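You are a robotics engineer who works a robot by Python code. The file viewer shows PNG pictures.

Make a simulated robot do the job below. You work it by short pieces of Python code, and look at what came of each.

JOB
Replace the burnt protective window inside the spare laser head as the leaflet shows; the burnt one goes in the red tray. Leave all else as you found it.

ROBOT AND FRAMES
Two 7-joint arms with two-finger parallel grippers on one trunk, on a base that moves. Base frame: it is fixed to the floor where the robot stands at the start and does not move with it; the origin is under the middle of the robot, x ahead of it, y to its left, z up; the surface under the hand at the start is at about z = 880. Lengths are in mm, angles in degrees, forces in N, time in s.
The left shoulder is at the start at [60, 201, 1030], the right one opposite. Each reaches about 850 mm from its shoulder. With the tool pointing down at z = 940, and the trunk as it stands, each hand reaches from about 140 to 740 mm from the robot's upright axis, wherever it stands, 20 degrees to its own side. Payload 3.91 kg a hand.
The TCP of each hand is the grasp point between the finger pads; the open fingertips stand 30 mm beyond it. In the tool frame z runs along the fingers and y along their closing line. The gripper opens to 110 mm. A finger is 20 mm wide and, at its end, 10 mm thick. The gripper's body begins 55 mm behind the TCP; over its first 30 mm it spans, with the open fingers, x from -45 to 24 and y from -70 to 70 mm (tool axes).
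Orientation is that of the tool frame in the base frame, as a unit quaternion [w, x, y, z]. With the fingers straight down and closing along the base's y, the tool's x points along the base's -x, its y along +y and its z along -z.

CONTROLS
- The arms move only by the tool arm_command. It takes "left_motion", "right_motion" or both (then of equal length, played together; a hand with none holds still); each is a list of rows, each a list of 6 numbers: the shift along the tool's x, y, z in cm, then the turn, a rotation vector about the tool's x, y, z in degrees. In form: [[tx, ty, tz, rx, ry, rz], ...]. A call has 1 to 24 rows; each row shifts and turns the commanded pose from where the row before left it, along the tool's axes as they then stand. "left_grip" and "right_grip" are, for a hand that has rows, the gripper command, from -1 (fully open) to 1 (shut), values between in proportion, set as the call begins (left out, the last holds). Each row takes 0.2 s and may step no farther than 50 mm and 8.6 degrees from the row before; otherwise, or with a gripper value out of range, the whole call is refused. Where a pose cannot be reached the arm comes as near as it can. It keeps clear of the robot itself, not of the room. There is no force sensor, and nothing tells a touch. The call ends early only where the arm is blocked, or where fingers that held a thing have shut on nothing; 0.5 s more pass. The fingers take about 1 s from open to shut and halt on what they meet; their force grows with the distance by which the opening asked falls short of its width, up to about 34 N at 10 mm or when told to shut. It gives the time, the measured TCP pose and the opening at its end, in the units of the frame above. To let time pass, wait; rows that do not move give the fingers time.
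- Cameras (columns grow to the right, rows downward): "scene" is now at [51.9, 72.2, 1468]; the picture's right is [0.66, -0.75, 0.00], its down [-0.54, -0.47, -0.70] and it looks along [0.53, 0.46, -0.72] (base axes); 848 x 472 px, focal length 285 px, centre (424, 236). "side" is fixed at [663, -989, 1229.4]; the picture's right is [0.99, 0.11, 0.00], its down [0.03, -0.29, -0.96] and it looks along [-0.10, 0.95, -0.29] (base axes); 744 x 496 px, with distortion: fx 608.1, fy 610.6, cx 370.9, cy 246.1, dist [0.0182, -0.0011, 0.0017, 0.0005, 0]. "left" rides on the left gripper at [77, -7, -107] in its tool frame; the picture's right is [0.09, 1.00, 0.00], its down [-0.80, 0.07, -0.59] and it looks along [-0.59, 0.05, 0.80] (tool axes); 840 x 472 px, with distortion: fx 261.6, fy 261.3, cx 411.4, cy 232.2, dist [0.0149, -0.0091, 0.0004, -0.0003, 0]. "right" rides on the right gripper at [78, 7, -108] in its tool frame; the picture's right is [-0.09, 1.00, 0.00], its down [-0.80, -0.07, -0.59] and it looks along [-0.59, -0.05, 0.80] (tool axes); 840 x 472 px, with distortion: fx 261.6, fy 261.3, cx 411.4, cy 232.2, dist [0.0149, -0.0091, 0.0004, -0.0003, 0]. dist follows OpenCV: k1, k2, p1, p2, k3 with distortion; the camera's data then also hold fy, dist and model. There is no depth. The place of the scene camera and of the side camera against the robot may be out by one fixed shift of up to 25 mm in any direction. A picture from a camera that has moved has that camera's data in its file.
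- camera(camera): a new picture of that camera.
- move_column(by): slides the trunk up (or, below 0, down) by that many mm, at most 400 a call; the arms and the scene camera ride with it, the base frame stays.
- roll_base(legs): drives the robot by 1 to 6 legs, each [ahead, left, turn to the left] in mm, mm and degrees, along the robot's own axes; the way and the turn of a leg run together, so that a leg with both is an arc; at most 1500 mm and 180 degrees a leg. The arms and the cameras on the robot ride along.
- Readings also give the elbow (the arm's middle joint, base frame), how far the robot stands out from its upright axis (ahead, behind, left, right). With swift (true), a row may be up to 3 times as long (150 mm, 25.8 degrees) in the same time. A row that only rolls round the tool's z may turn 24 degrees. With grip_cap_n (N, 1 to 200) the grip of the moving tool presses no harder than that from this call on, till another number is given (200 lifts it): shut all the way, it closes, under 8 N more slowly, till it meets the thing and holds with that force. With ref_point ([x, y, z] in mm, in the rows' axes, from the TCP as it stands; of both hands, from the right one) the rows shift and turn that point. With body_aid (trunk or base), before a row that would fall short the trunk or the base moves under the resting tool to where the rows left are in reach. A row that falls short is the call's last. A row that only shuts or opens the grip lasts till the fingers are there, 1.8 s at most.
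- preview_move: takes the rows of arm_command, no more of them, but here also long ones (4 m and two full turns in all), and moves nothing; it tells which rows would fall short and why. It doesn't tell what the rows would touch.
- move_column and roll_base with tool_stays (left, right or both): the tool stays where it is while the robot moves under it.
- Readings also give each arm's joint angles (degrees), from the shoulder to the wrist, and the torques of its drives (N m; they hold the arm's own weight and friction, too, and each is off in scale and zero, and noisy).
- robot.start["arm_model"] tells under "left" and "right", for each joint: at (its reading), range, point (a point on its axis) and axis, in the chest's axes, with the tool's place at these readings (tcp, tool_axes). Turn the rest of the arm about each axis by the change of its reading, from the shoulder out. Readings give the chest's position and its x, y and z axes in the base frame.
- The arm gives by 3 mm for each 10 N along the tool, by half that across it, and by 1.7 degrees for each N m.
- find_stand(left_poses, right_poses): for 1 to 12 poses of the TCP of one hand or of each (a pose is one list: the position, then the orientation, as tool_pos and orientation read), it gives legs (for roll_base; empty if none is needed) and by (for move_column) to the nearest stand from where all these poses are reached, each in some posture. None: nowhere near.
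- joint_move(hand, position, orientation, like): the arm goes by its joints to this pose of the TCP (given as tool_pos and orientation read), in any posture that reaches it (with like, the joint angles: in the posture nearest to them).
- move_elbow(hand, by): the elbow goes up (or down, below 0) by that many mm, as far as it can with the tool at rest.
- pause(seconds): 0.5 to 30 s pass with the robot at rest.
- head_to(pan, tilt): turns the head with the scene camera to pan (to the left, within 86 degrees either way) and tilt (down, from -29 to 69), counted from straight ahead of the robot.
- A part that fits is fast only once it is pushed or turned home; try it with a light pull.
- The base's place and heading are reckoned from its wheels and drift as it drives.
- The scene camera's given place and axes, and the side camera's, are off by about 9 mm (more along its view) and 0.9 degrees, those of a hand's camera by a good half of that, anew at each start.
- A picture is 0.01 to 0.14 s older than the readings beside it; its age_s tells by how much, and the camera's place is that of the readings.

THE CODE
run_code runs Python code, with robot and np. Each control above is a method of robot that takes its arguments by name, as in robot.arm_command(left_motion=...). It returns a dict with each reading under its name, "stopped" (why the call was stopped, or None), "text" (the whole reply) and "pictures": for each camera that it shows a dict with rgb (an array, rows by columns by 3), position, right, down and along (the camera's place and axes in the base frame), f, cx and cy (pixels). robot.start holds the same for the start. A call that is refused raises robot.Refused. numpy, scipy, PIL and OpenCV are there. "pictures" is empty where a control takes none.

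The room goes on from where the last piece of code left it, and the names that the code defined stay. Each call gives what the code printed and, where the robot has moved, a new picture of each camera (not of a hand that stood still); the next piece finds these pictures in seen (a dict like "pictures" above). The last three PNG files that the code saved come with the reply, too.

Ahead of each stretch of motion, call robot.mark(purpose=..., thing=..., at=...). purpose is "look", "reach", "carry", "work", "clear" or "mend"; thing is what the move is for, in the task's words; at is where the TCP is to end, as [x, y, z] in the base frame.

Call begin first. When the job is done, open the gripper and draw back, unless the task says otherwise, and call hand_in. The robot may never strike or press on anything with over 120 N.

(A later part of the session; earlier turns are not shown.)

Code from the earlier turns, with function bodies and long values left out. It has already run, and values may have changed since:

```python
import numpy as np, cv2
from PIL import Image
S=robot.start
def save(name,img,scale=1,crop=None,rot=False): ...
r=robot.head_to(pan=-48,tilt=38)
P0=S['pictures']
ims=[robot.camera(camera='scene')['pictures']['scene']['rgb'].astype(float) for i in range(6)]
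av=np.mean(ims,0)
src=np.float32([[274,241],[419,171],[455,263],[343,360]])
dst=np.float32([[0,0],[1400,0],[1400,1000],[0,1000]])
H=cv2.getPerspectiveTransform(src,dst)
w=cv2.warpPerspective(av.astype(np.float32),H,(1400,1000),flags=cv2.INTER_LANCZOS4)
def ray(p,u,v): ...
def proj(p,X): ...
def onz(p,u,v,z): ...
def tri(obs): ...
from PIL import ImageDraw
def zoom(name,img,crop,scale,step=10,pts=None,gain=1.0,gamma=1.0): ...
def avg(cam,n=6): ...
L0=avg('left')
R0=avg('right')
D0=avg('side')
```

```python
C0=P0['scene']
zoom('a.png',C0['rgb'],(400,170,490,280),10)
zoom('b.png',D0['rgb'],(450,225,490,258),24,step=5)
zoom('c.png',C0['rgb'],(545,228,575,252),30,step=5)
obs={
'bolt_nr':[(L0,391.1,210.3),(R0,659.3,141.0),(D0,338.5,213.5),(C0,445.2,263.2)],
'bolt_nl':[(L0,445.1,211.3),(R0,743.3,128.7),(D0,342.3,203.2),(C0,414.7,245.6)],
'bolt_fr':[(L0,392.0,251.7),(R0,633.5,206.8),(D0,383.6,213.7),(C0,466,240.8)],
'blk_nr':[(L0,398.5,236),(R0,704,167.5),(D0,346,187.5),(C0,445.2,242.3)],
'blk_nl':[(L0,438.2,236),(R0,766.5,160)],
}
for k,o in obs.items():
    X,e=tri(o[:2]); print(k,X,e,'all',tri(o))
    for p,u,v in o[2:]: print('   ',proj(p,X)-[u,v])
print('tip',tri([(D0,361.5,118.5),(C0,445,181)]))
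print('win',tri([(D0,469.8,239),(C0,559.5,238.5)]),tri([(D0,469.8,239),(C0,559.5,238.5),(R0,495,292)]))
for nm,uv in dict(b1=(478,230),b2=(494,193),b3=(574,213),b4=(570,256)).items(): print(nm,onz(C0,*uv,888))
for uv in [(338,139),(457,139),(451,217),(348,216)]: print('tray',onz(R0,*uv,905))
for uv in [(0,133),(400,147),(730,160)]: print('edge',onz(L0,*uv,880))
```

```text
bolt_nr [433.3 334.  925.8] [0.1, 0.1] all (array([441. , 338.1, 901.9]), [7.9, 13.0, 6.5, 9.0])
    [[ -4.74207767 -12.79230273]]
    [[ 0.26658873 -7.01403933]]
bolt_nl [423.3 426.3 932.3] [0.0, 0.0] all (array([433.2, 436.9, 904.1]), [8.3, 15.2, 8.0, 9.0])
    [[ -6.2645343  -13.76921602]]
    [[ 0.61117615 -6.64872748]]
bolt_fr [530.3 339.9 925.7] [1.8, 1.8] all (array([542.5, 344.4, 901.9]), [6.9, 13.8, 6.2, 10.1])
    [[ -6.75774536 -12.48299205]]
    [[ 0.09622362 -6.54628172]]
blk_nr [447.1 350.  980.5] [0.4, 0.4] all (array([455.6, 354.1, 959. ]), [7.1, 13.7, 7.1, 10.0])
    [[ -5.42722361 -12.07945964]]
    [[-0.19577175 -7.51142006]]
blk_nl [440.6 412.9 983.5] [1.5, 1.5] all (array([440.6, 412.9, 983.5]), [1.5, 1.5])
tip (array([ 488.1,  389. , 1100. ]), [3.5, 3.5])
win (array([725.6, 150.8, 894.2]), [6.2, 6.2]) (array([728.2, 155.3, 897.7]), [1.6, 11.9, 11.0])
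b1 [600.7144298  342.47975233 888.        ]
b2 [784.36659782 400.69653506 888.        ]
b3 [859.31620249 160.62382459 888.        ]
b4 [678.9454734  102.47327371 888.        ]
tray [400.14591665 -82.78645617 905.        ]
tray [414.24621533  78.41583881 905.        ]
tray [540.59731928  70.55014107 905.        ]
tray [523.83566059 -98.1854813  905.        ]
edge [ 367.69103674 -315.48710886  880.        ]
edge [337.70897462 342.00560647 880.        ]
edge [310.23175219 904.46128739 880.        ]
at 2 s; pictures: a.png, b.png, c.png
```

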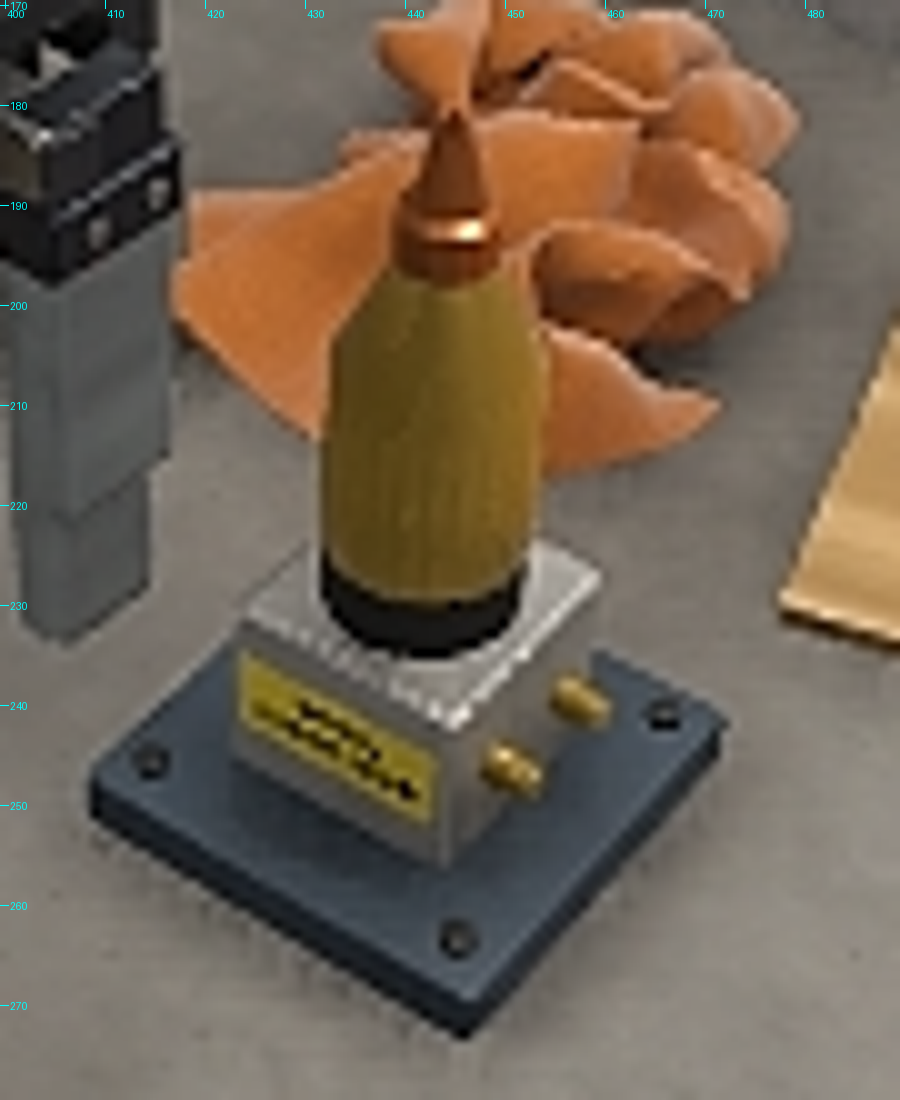

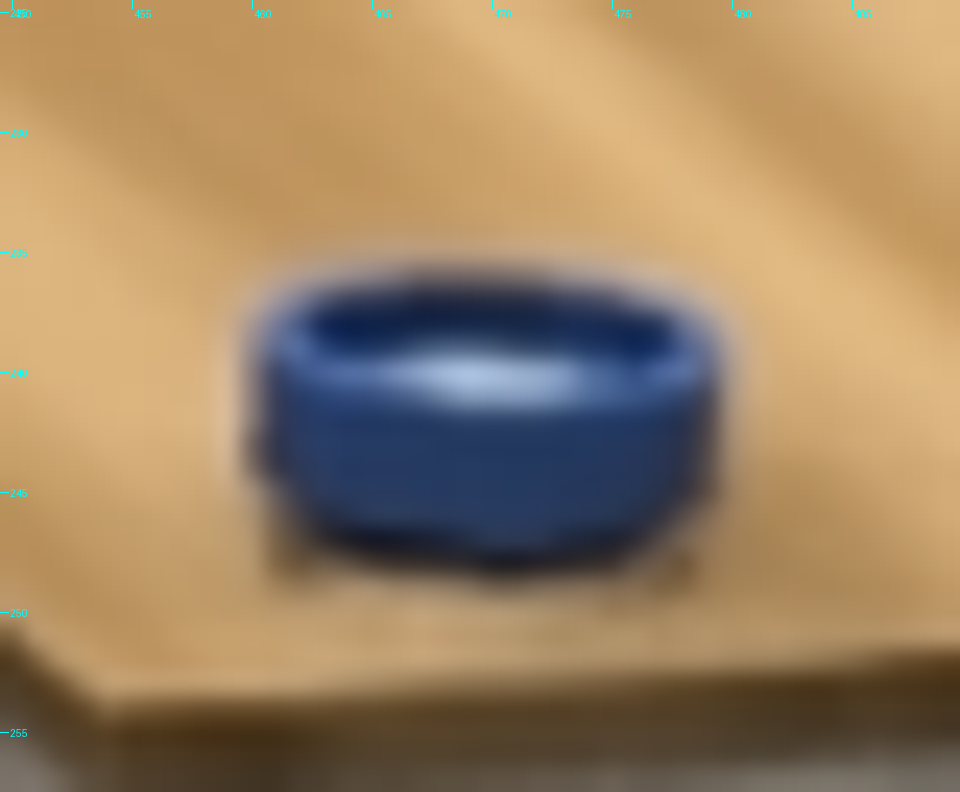

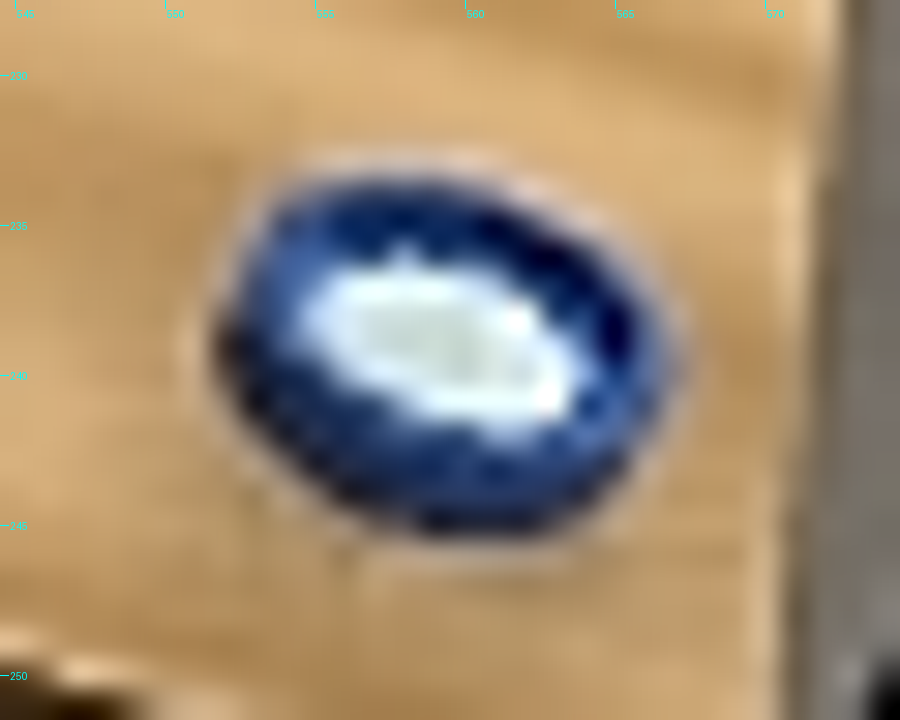

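```python
from scipy.spatial.transform import Rotation as Rot, Slerp
def ony(p,u,v,y):
    o,r=ray(p,u,v); return o+r*(y-o[1])/r[1]
for nm,(ul,ur,v) in dict(tip=(359.7,363.2,118.6),collar_top=(355.9,367.5,130),collar_bot=(356,367.5,136),cyl_top=(350.3,373.6,150.7),knurl_top=(349.8,374,161),cone_bot=(350.1,374.2,175.8),neck_bot=(350.6,373.4,184),plate=(340.4,383.9,208.7)).items():
    a=ony(D0,ul,v,387);b=ony(D0,ur,v,391);print(nm,((a+b)/2).round(1),np.linalg.norm(a-b).round(1))
print('plate bottom',ony(D0,389.5,224,333),ony(D0,389.5,216,333))
for z in (150,250,350):
    print(z,onz(L0,300,48,z),onz(L0,381,10,z),onz(R0,400,16,z))
q=[0,0,1,0]
poses=[[488,389,1200]+q,[488,389,1030]+q,[728,155,922]+q,[650,300,920]+q,[470,0,930]+q]
print(robot.find_stand(left_poses=poses)['text'])
def Rq(q): return Rot.from_quat([q[1],q[2],q[3],q[0]])
def qR(R): x,y,z,w=R.as_quat(); return [w,x,y,z]
Rdown=Rq(q)
def ori(yaw=0,tilt=0): return Rot.from_euler('z',yaw,degrees=True)*Rot.from_euler('y',-tilt,degrees=True)*Rdown
for t in (5,10,15,20):
    print(t,ori(0,t).apply([0,0,1]).round(2),robot.find_stand(left_poses=[[728,155,922]+qR(ori(0,t)),[728,155,980]+qR(ori(0,t))])['text'])
```

```text
tip [ 490.1  389.  1102.6] 8.4
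collar_top [ 490.6  389.  1077.5] 26.2
collar_bot [ 490.6  389.  1064.1] 26.0
cyl_top [ 490.9  389.  1031. ] 53.2
knurl_top [ 490.7  389.  1007.6] 55.5
cone_bot [491.2 389.  973.5] 55.7
neck_bot [490.7 389.  954.3] 52.9
plate [490.7 389.  895.8] 102.4
plate bottom [559.83844042 333.         875.74308217] [559.67226637 333.         894.24685083]
150 [255.26972329 -52.02353351 150.        ] [123.90785096 238.37507634 150.        ] [237.35038314  -6.37809198 150.        ]
250 [249.9082754  -17.56780124 250.        ] [129.83857812 247.86746211 250.        ] [242.93126542  -3.42623985 250.        ]
350 [244.54682751  16.88793103 350.        ] [135.76930528 257.35984788 350.        ] [248.5121477   -0.47438772 350.        ]
legs: [[0.0, 0.0, -30.0]]
by: 100.0
5 [ 0.09  0.   -1.  ] legs: [[0.0, 0.0, -60.0]]
by: 100.0
10 [ 0.17  0.   -0.98] legs: [[0.0, 0.0, -60.0]]
by: 0.0
15 [ 0.26  0.   -0.97] legs: [[0.0, 0.0, -30.0]]
by: 100.0
20 [ 0.34  0.   -0.94] legs: [[0.0, 0.0, -30.0]]
by: 0.0
at 2 s; pictures: scene, side
```

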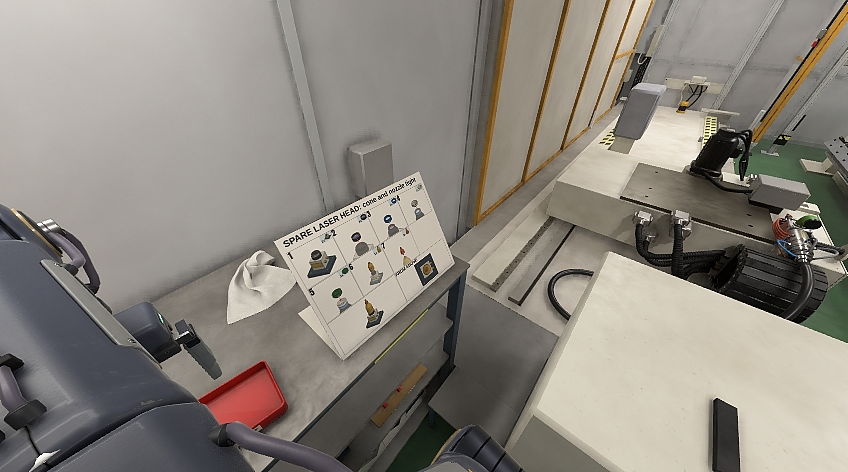

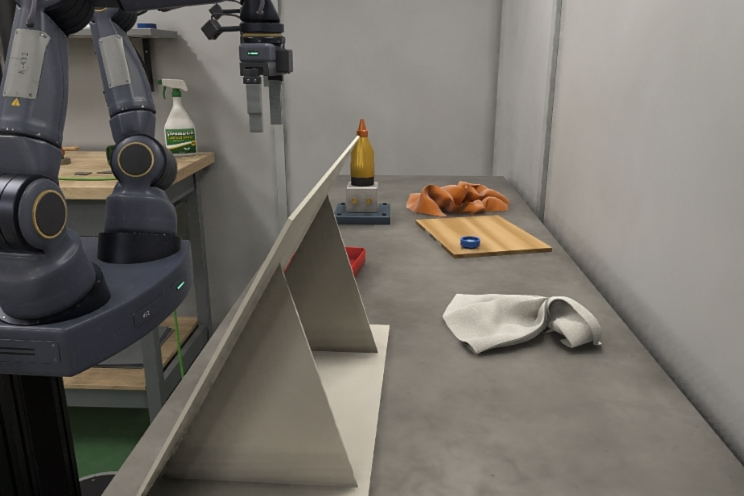

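```python
ST=dict(r)
def meas(h='left'): return np.array(ST[h+'_tool_pos'],float),Rq(ST[h+'_orientation'])
def row(p0,R0_,p1,R1):
    return list(R0_.inv().apply(np.array(p1,float)-p0)/10)+list((R0_.inv()*R1).as_rotvec(degrees=True))
p,R=meas()
for x in (660,675,690,700):
  for z in (922,980):
    t=robot.preview_move(left_motion=[row(p,R,[x,155,z],Rdown)])['text']; print(x,z,t)
for uv in [(520,45),(620,20)]: print('bucket',onz(L0,*uv,150))
print(onz(L0,205,70,0),onz(L0,535,95,0))
for uv in [(280,201),(440,313),(560,398)]: print('edge',onz(C0,*uv,878))
for uv in [(200,110),(420,77),(640,37)]: print('edge',onz(R0,*uv,880))
```

```text
660 922 every row is in reach
660 980 every row is in reach
675 922 every row is in reach
675 980 every row is in reach
690 922 every row is in reach
690 980 every row is in reach
700 922 every row is in reach
700 980 left hand would fall short: row 1 (row 1: joint 4 at its end (1 is at the shoulder); short by 13.0 mm and 0.0 degrees; the last pose is in reach with the trunk moved by 50.0 mm; with body_aid the robot looks for a place from which the rows are in reach)
bucket [176.93499962 738.9063791  150.        ]
bucket [  77.09227528 1059.37910178  150.        ]
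[ 376.92447412 -519.79533864    0.        ] [346.64790117 916.71143222   0.        ]
edge [295.68973717 914.38139894 878.        ]
edge [324.51437426 261.23426462 878.        ]
edge [335.13583736 -17.10421323 878.        ]
edge [ 352.77484245 -267.39893965  880.        ]
edge [339.87010143  33.72955134 880.        ]
edge [321.62928894 295.82497091 880.        ]
at 2 s; pictures: scene, side
```

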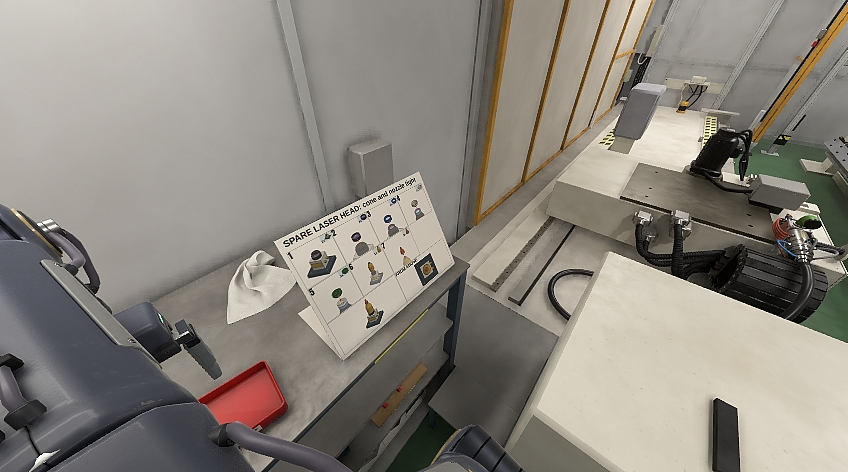

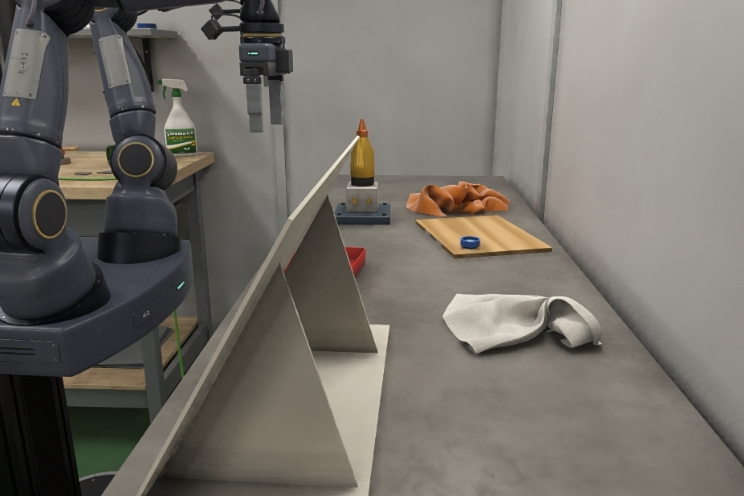

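```python
robot.mark(purpose="reach",thing="spare laser head",at=[321,355,1207])
r=robot.roll_base(legs=[[50,0,0]]); print(r['stopped'])
r=robot.head_to(pan=28,tilt=45); ST=dict(r)
print(r['text'])
```

```text
None
t: 5.2
left_tool_pos: [321.2, 354.2, 1207.4]
left_orientation: [-0.001, 0.0, 1.0, -0.001]
left_opening: 110.1
left_joint angles: [10.0, -15.5, 4.5, 89.5, -19.2, 103.2, -10.5]
left_joint torques: [-1.16, -3.08, 2.18, -6.04, 0.08, 0.05, 0.04]
left_elbow: [18.6, 298.7, 1342.4]
right_tool_pos: [426.5, 18.4, 1158.3]
right_orientation: [0.0, 0.0, 1.0, -0.001]
right_opening: 109.9
right_joint angles: [92.8, -47.3, 99.9, 77.1, 26.8, 96.0, 11.9]
right_joint torques: [-3.4, 8.84, -2.63, -5.47, 0.03, 0.24, 0.06]
right_elbow: [120.9, -48.7, 1332.4]
trunk travel left (down, up): [-474.0, 116.0]
robot x, y, heading: [49.6, -3.4, -0.0]
stands out: [422.0, 287.0, 425.0, 287.0]
chest position: [50.3, 1.4, 1030.8]
chest axes: [[1.0, 0.0, -0.0008], [0.0, 1.0, -0.0011], [0.0008, 0.0011, 1.0]]
head pan, tilt: [27.9, 45.0]
at 5 s; pictures: scene, right, left, side
```

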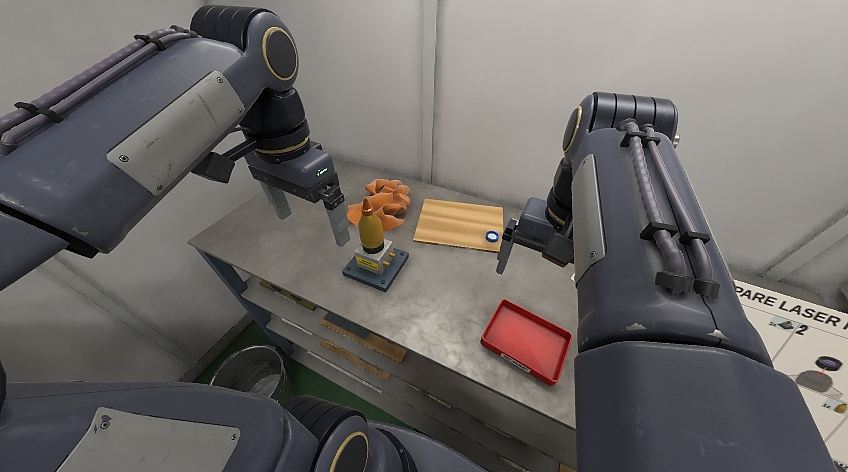

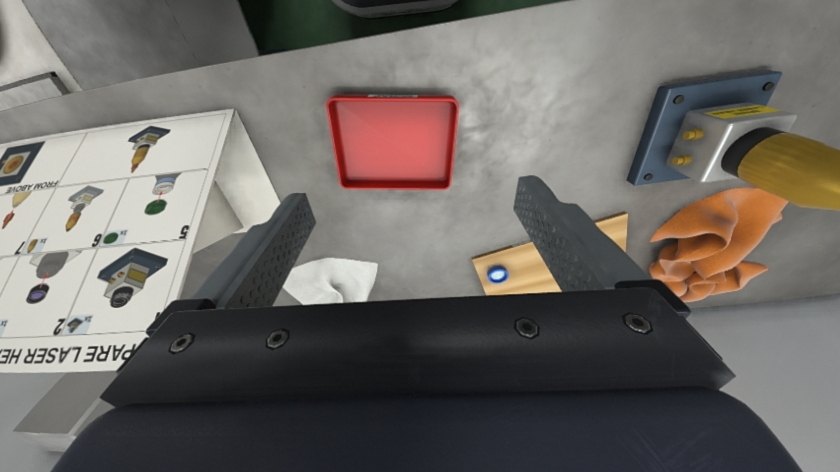

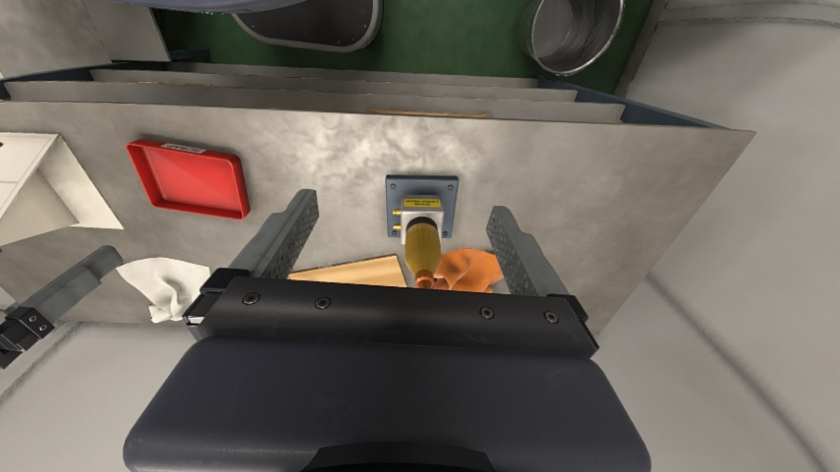

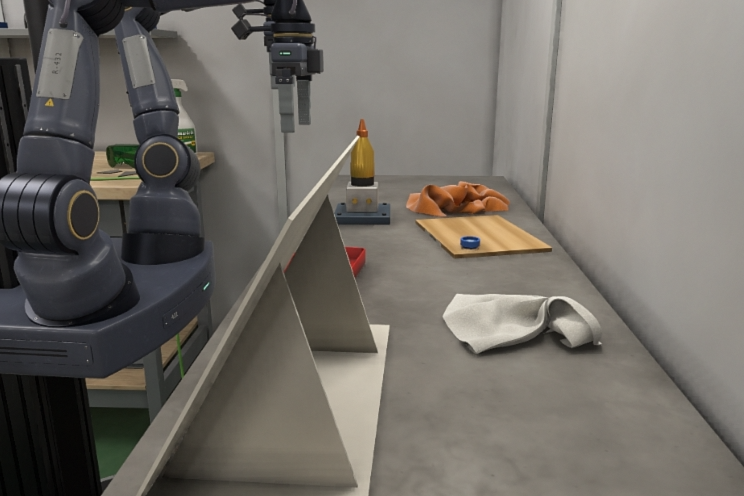

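```python
def snap(cam,n=4):
    rs=[robot.camera(camera=cam) for i in range(n)]
    p=dict(rs[-1]['pictures'][cam]); p['rgb']=np.mean([q['pictures'][cam]['rgb'].astype(float) for q in rs],0)
    for h in('left','right'):
        p[h+'_p']=np.array(rs[-1][h+'_tool_pos']); p[h+'_R']=Rq(rs[-1][h+'_orientation']); p[h+'_o']=rs[-1][h+'_opening']
    return p
L1=snap('left');R1=snap('right');C1=snap('scene');D1=snap('side')
save('a.png',R1['rgb'],6,(0,120,230,345),True)
zoom('b.png',L1['rgb'],(370,165,475,295),10)
zoom('c.png',L1['rgb'],(190,170,600,330),4,step=20)
print(L1['left_p'],L1['position'],L1['left_R'].inv().apply(L1['position']-L1['left_p']),[L1['left_R'].inv().apply(L1[k]) for k in('right','down','along')])
```

```text
Traceback (most recent call last):
  File "code9", line 8, in <module>
    L1=snap('left');R1=snap('right');C1=snap('scene');D1=snap('side')
  File "code9", line 6, in snap
    p[h+'_p']=np.array(rs[-1][h+'_tool_pos']); p[h+'_R']=Rq(rs[-1][h+'_orientation']); p[h+'_o']=rs[-1][h+'_opening']
                       ~~~~~~^^^^^^^^^^^^^^^
KeyError: 'left_tool_pos'
at 5 s; pictures: none, as the robot has not moved
```

```python
def snap(cam,n=4):
    rs=[robot.camera(camera=cam) for i in range(n)]
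    p=dict(rs[-1]['pictures'][cam]); p['rgb']=np.mean([q['pictures'][cam]['rgb'].astype(float) for q in rs],0)
    for h in('left','right'):
        p[h+'_p']=np.array(ST[h+'_tool_pos']); p[h+'_R']=Rq(ST[h+'_orientation']); p[h+'_o']=ST[h+'_opening']
    p['st']={k:v for k,v in ST.items() if k!='pictures'}
    return p
print(robot.camera(camera='left')['text'])
L1=snap('left');R1=snap('right');C1=snap('scene');D1=snap('side')
save('a.png',R1['rgb'],6,(0,120,230,345),True)
zoom('b.png',L1['rgb'],(370,165,475,295),10)
zoom('c.png',L1['rgb'],(190,170,600,330),4,step=20)
print(L1['left_p'],L1['position'],L1['left_R'].inv().apply(L1['position']-L1['left_p']),[L1['left_R'].inv().apply(L1[k]) for k in('right','down','along')])
```

```text
taken
[ 321.2  354.2 1207.4] [ 243.5  348.4 1314.1] [  77.91323257   -6.01323257 -106.53257353] [array([8.89970140e-02, 9.96002986e-01, 5.85994028e-04]), array([-0.80031105,  0.07181105, -0.59534662]), array([-0.59300811,  0.05250811,  0.80341218])]
at 5 s; pictures: a.png, b.png, c.png
```

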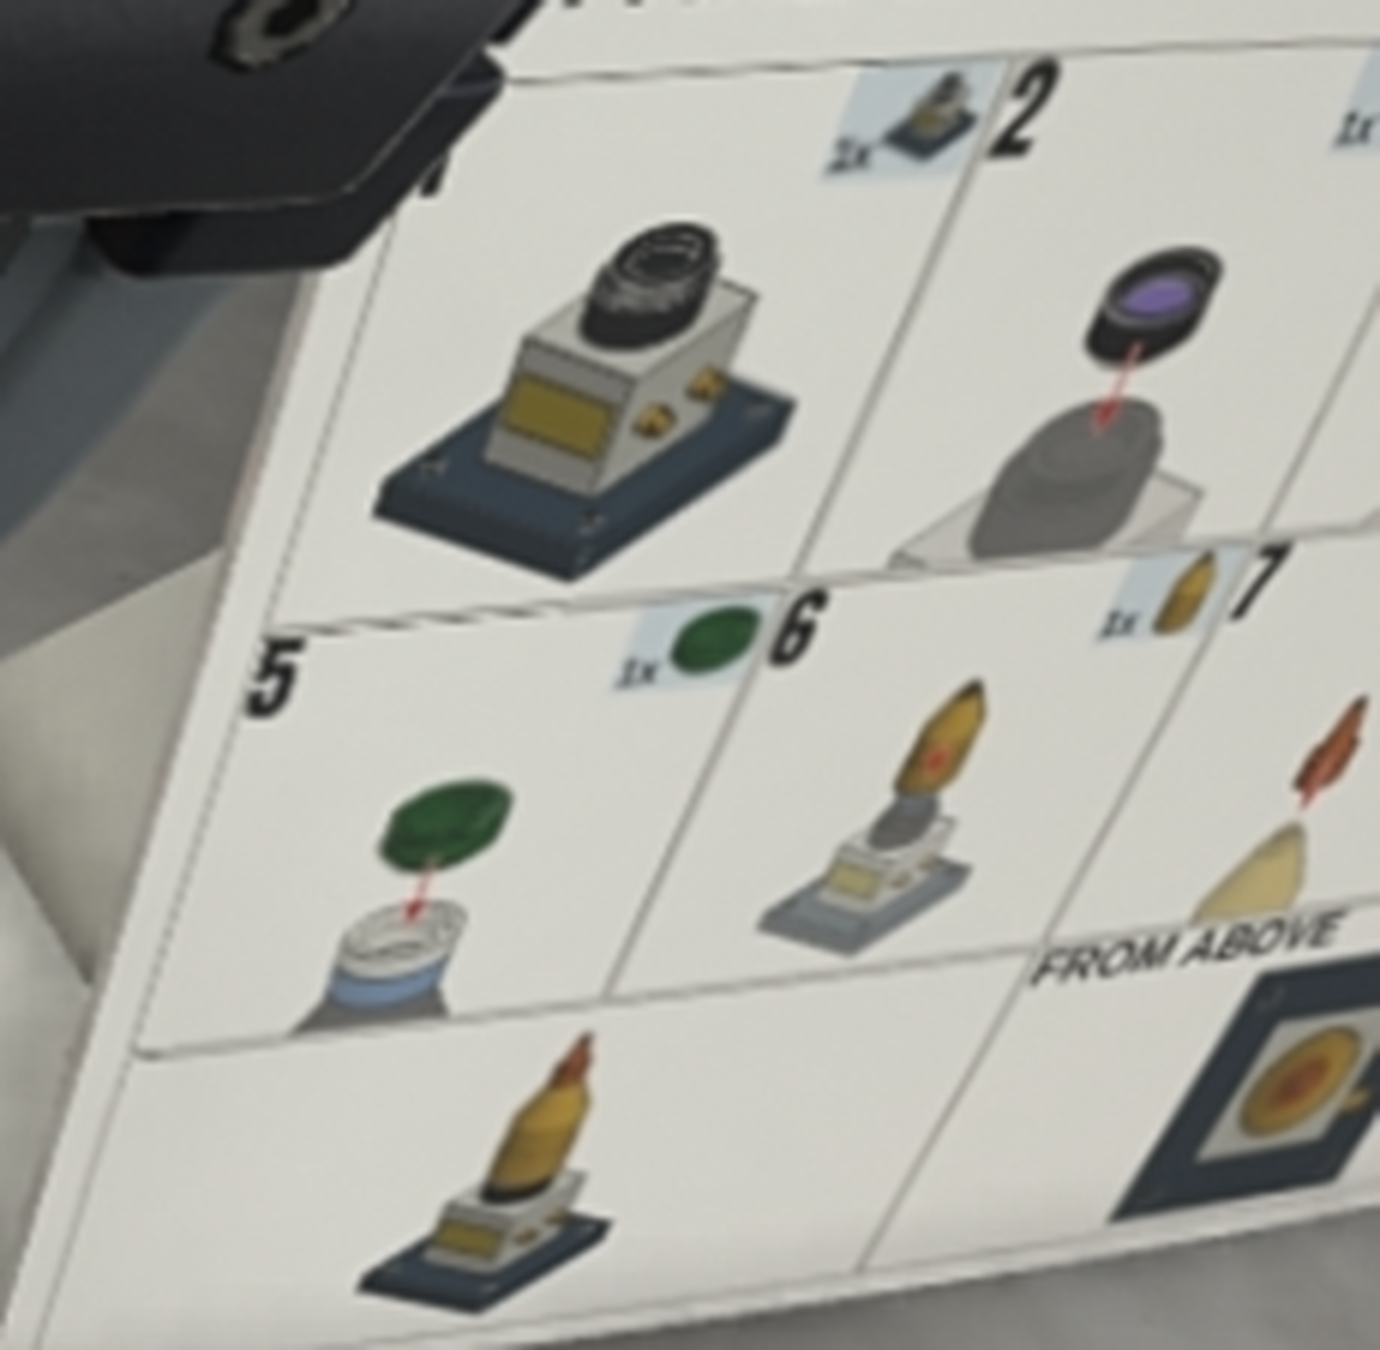

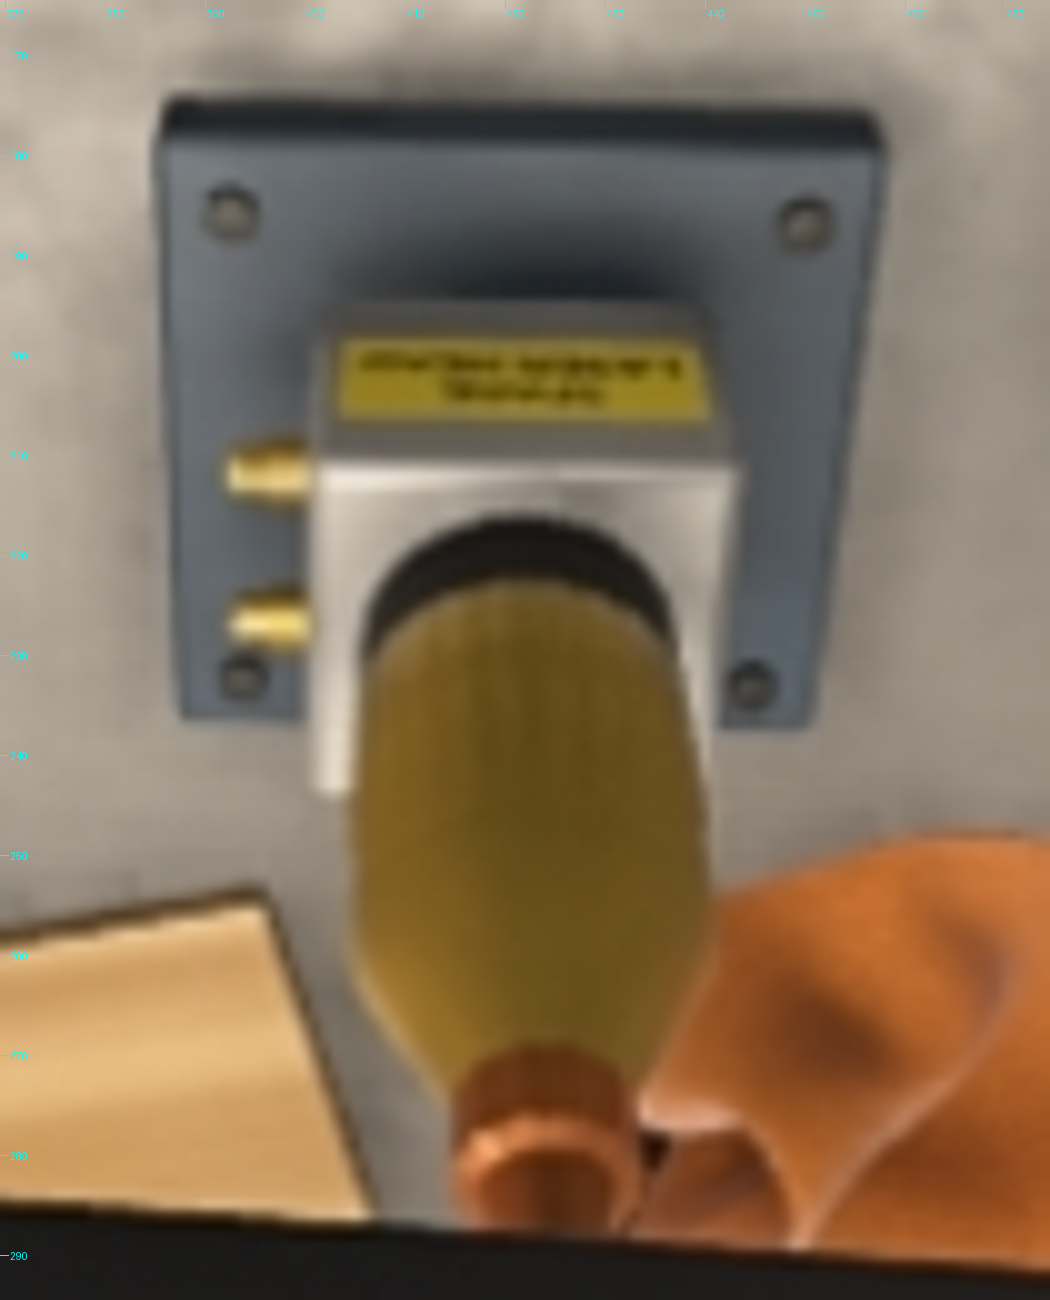

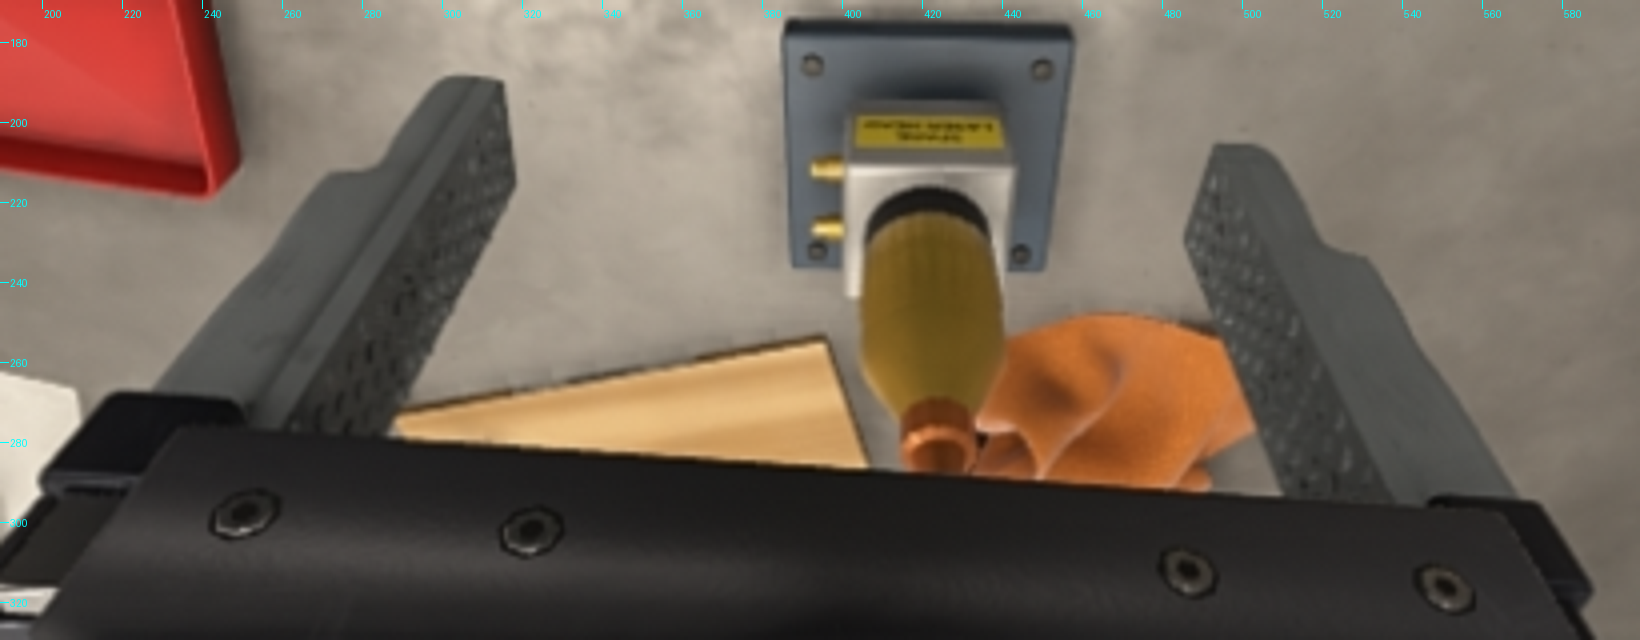

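```python
CMD={'left':(np.array([321.0,354.8,1207.0]),Rdown),'right':(np.array([426.7,18.5,1158.7]),Rdown)}
def plan(h,wps,v=30.,w=7.5,nmin=2,n=None,blend=25.):
    """wps: list of (pos,Rot). smooth path with rounded corners, eased ends"""
    p0,Rs=CMD[h]; P=[np.array(p0,float)]+[np.array(a,float) for a,b in wps]; Rr=[Rs]+[b for a,b in wps]
    cost=[max(np.linalg.norm(P[i+1]-P[i])/v,np.degrees((Rr[i].inv()*Rr[i+1]).magnitude())/w,1e-6) for i in range(len(P)-1)]
    s=np.r_[0,np.cumsum(cost)]; T=s[-1]
    N=n or max(nmin,int(np.ceil(T+1.3)))
    wt=np.ones(N)
    if N>=3: wt[0]=.45;wt[-1]=.35
    if N>=6: wt[1]=.9; wt[-2]=.8
    t=np.cumsum(wt)/wt.sum()*T; t[-1]=T
    sl=Slerp(s,Rot.concatenate(Rr)); P=np.array(P)
    lin=lambda x:np.array([np.interp(x,s,P[:,k]) for k in range(3)])
    def pos(x):
        for i in range(1,len(P)-1):
            d=min(blend/v,cost[i-1]/2,cost[i]/2)
            if abs(x-s[i])<d:
                u=(x-s[i]+d)/(2*d); return (1-u)**2*lin(s[i]-d)+2*u*(1-u)*P[i]+u*u*lin(s[i]+d)
        return lin(x)
    return [(pos(x),sl(min(x,T))) for x in t]
def torows(h,poses):
    p,R=CMD[h];rows=[]
    for a,b in poses: rows.append([float(x) for x in row(p,R,a,b)]);p,R=np.array(a,float),b
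    return rows
def yawof(R): x=R.apply([-1,0,0]); return np.degrees(np.arctan2(x[1],x[0]))
def grip(o): return float(np.clip(1-2*o/110.,-1,1))
LOG=[]
def rep(h='left'):
    p,R=meas(h); c,Rc=CMD[h]
    print(h,'t',ST['t'],'stop',ST['stopped'],'pos',p,'err',(p-c).round(1),'yaw',round(yawof(R),1),'rerr',(R*Rc.inv()).as_rotvec(degrees=True).round(2),'open',ST[h+'_opening'],'\n   j',ST[h+'_joint angles'],'tq',ST[h+'_joint torques'],'chest z',ST['chest position'][2])
def run(poses,h='left',o=None,cap=None,other=None):
    global ST
    kw={h+'_motion':torows(h,poses)}
    h2='right' if h=='left' else 'left'
    if other: kw[h2+'_motion']=torows(h2,other)
    if o is not None: kw[h+'_grip']=grip(o)
    if cap is not None: kw['grip_cap_n']=cap
    ST=dict(robot.arm_command(**kw)); CMD[h]=(np.array(poses[-1][0],float),poses[-1][1])
    if other: CMD[h2]=(np.array(other[-1][0],float),other[-1][1])
    LOG.append((CMD[h],{k:v for k,v in ST.items() if k!='pictures'}))
    rep(h)
    if other: rep(h2)
    if ST['stopped']: print(ST['text'])
    return ST
ps=plan('left',[([445,380,1190],ori(-65))])
print(len(ps),robot.preview_move(left_motion=torows('left',ps))['text'])
robot.mark(purpose="reach",thing="cone of the laser head",at=[488,388,1055])
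run(ps)
L2=snap('left');C2=snap('scene');D2=snap('side')
tp=np.array([[10,-55,30],[-10,-55,30],[10,55,30],[-10,55,30]])
print(proj(L2,L2['left_p']+L2['left_R'].apply(tp)))
print(L2['left_R'].inv().apply(L2['position']-L2['left_p']),[L2['left_R'].inv().apply(L2[k]) for k in('right','down','along')])
```

```text
10 every row is in reach
left t 8.3 stop None pos [ 443.1  379.  1189.6] err [-1.9 -1.  -0.4] yaw -65.1 rerr [-0.25  0.03 -0.09] open 110.1 
   j [6.8, 5.1, -0.2, 72.3, -20.0, 99.5, -75.9] tq [-3.44, -8.77, 2.34, -5.9, 0.0, 0.08, 0.09] chest z 1030.8
[[314.97450741 174.66307321]
 [319.30406206 205.18477953]
 [505.45986437 190.14356745]
 [495.93952993 218.52611021]]
[  76.24339955   -5.77664269 -108.38041532] [array([0.08694654, 0.99618188, 0.00247935]), array([-0.80160542,  0.07146101, -0.59349373]), array([-0.59142699,  0.04959923,  0.80486385])]
at 8 s; pictures: scene, left, side
```

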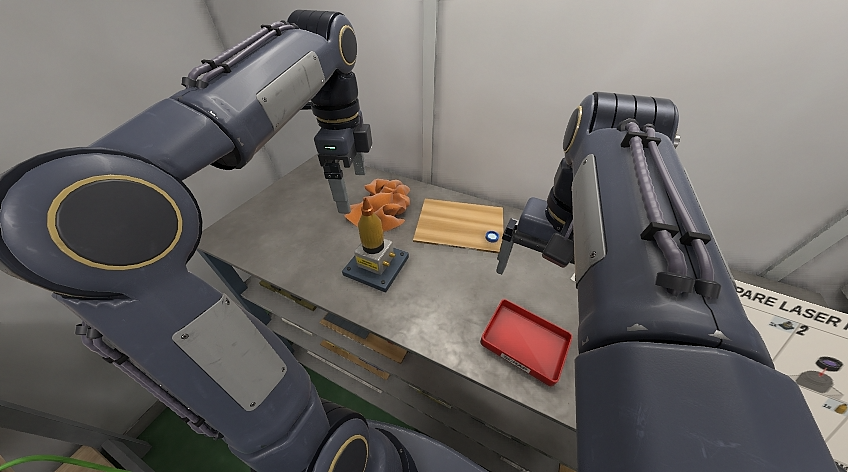

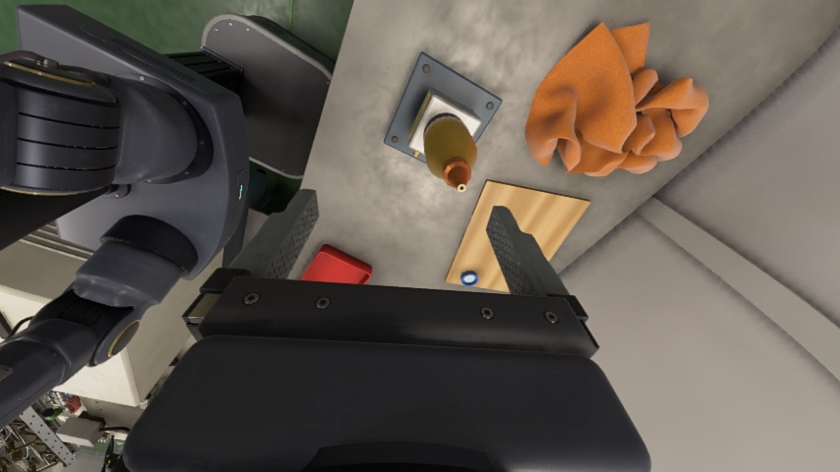

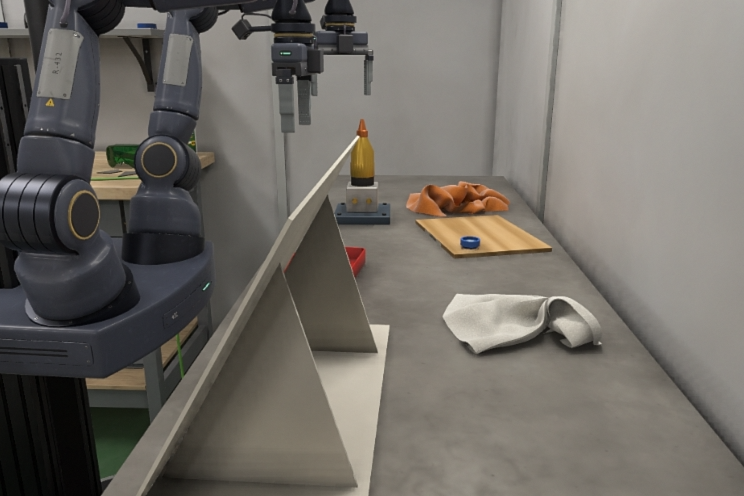

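```python
ps=plan('left',[([484,386,1150],ori(-140))])
print(len(ps),robot.preview_move(left_motion=torows('left',ps))['text'])
run(ps)
L3=snap('left');C3=snap('scene');D3=snap('side');R3=snap('right')
zoom('a.png',L2['rgb'],(375,40,515,200),8)
```

```text
12 every row is in reach
left t 11.0 stop None pos [ 481.5  385.2 1150.8] err [-2.5 -0.8  0.8] yaw -140.1 rerr [-0.25  0.03 -0.12] open 110.1 
   j [12.3, 11.1, 4.1, 72.1, -20.5, 93.5, -150.3] tq [-3.51, -10.5, 2.44, -6.17, 0.08, -0.05, 0.04] chest z 1030.8
at 11 s; pictures: scene, left, side, a.png
```

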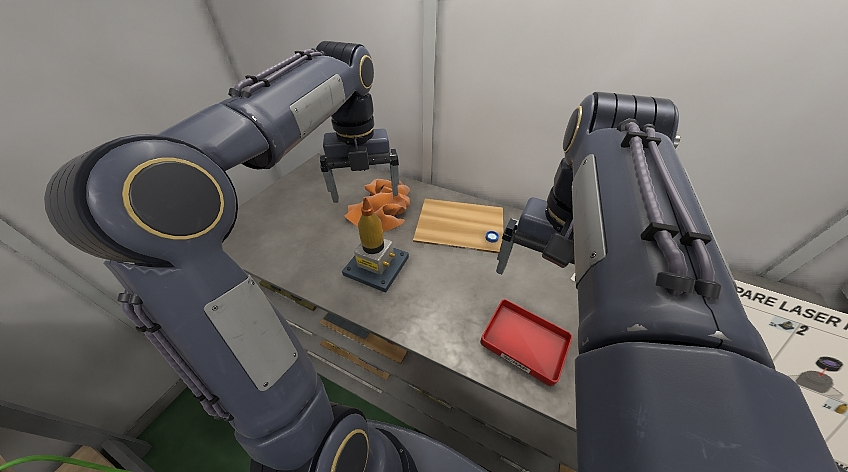

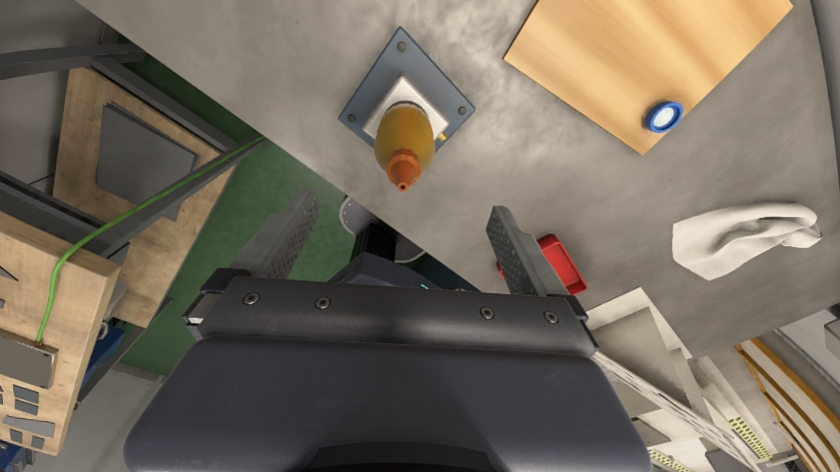

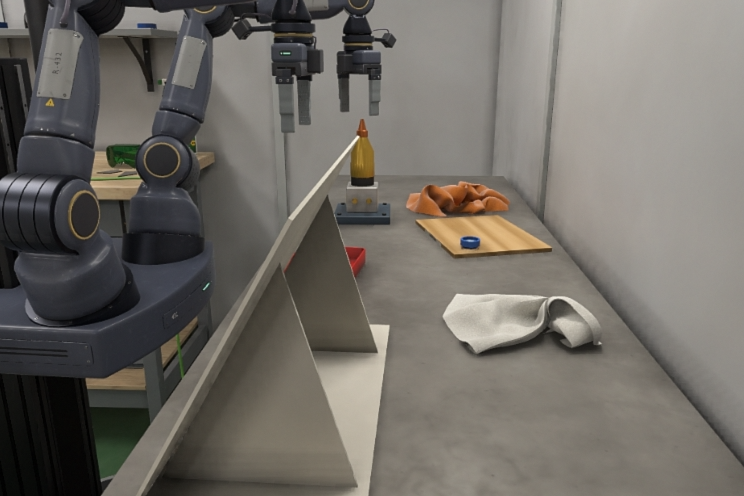

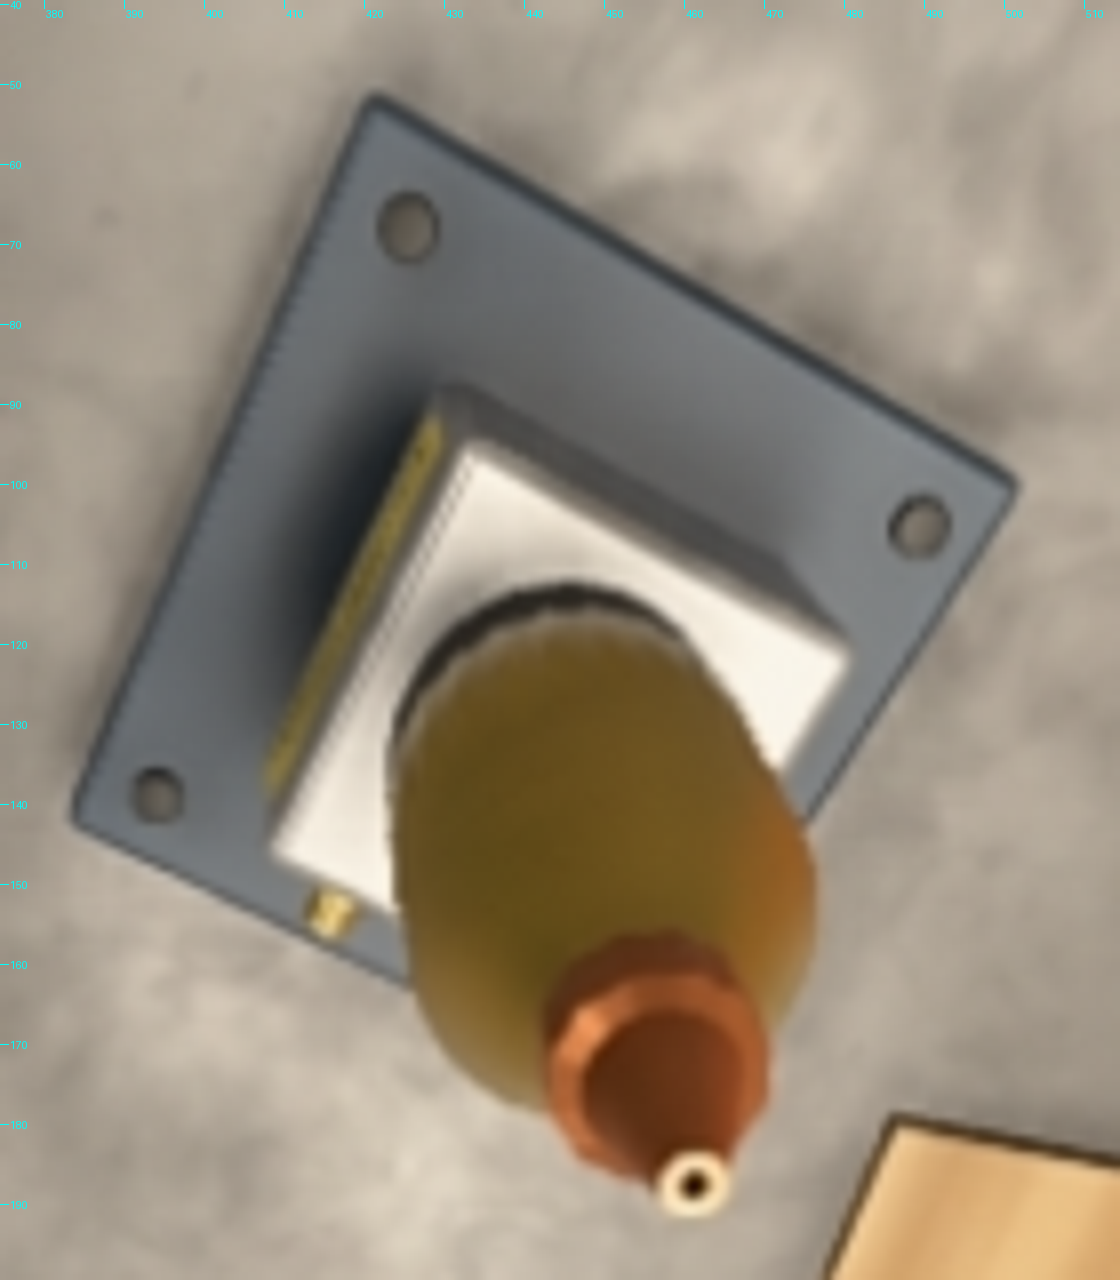

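```python
zoom('a.png',L3['rgb'],(330,20,485,200),8)
def montage(name,items,half=14,scale=12,cols=4):
    tiles=[]
    for p,u,v in items:
        u0=int(np.clip(round(u)-half,0,p['rgb'].shape[1]-2*half));v0=int(np.clip(round(v)-half,0,p['rgb'].shape[0]-2*half))
        zoom('/tmp/t.bmp',p['rgb'],(u0,v0,u0+2*half,v0+2*half),scale,step=5,pts=[(u,v)])
        tiles.append(np.array(Image.open('/tmp/t.bmp')))
    while len(tiles)%cols: tiles.append(tiles[0]*0)
    Image.fromarray(np.vstack([np.hstack(tiles[i:i+cols]) for i in range(0,len(tiles),cols)])).save(name)
montage('b.png',[(L0,394.5,271),(L1,395.7,255),(L2,486.5,180),(L3,504,58),(L2,591,201),(L2,446,281),(L3,642,154),(L3,792,8),(L2,470,278),(L3,664,117)],half=20,scale=9)
for p in (L1,L2,L3): print(p['left_R'].inv().apply(p['position']-p['left_p']).round(1))
```

```text
[  77.9   -6.  -106.5]
[  76.2   -5.8 -108.4]
[  76.4   -7.6 -108.1]
at 11 s; pictures: a.png, b.png
```

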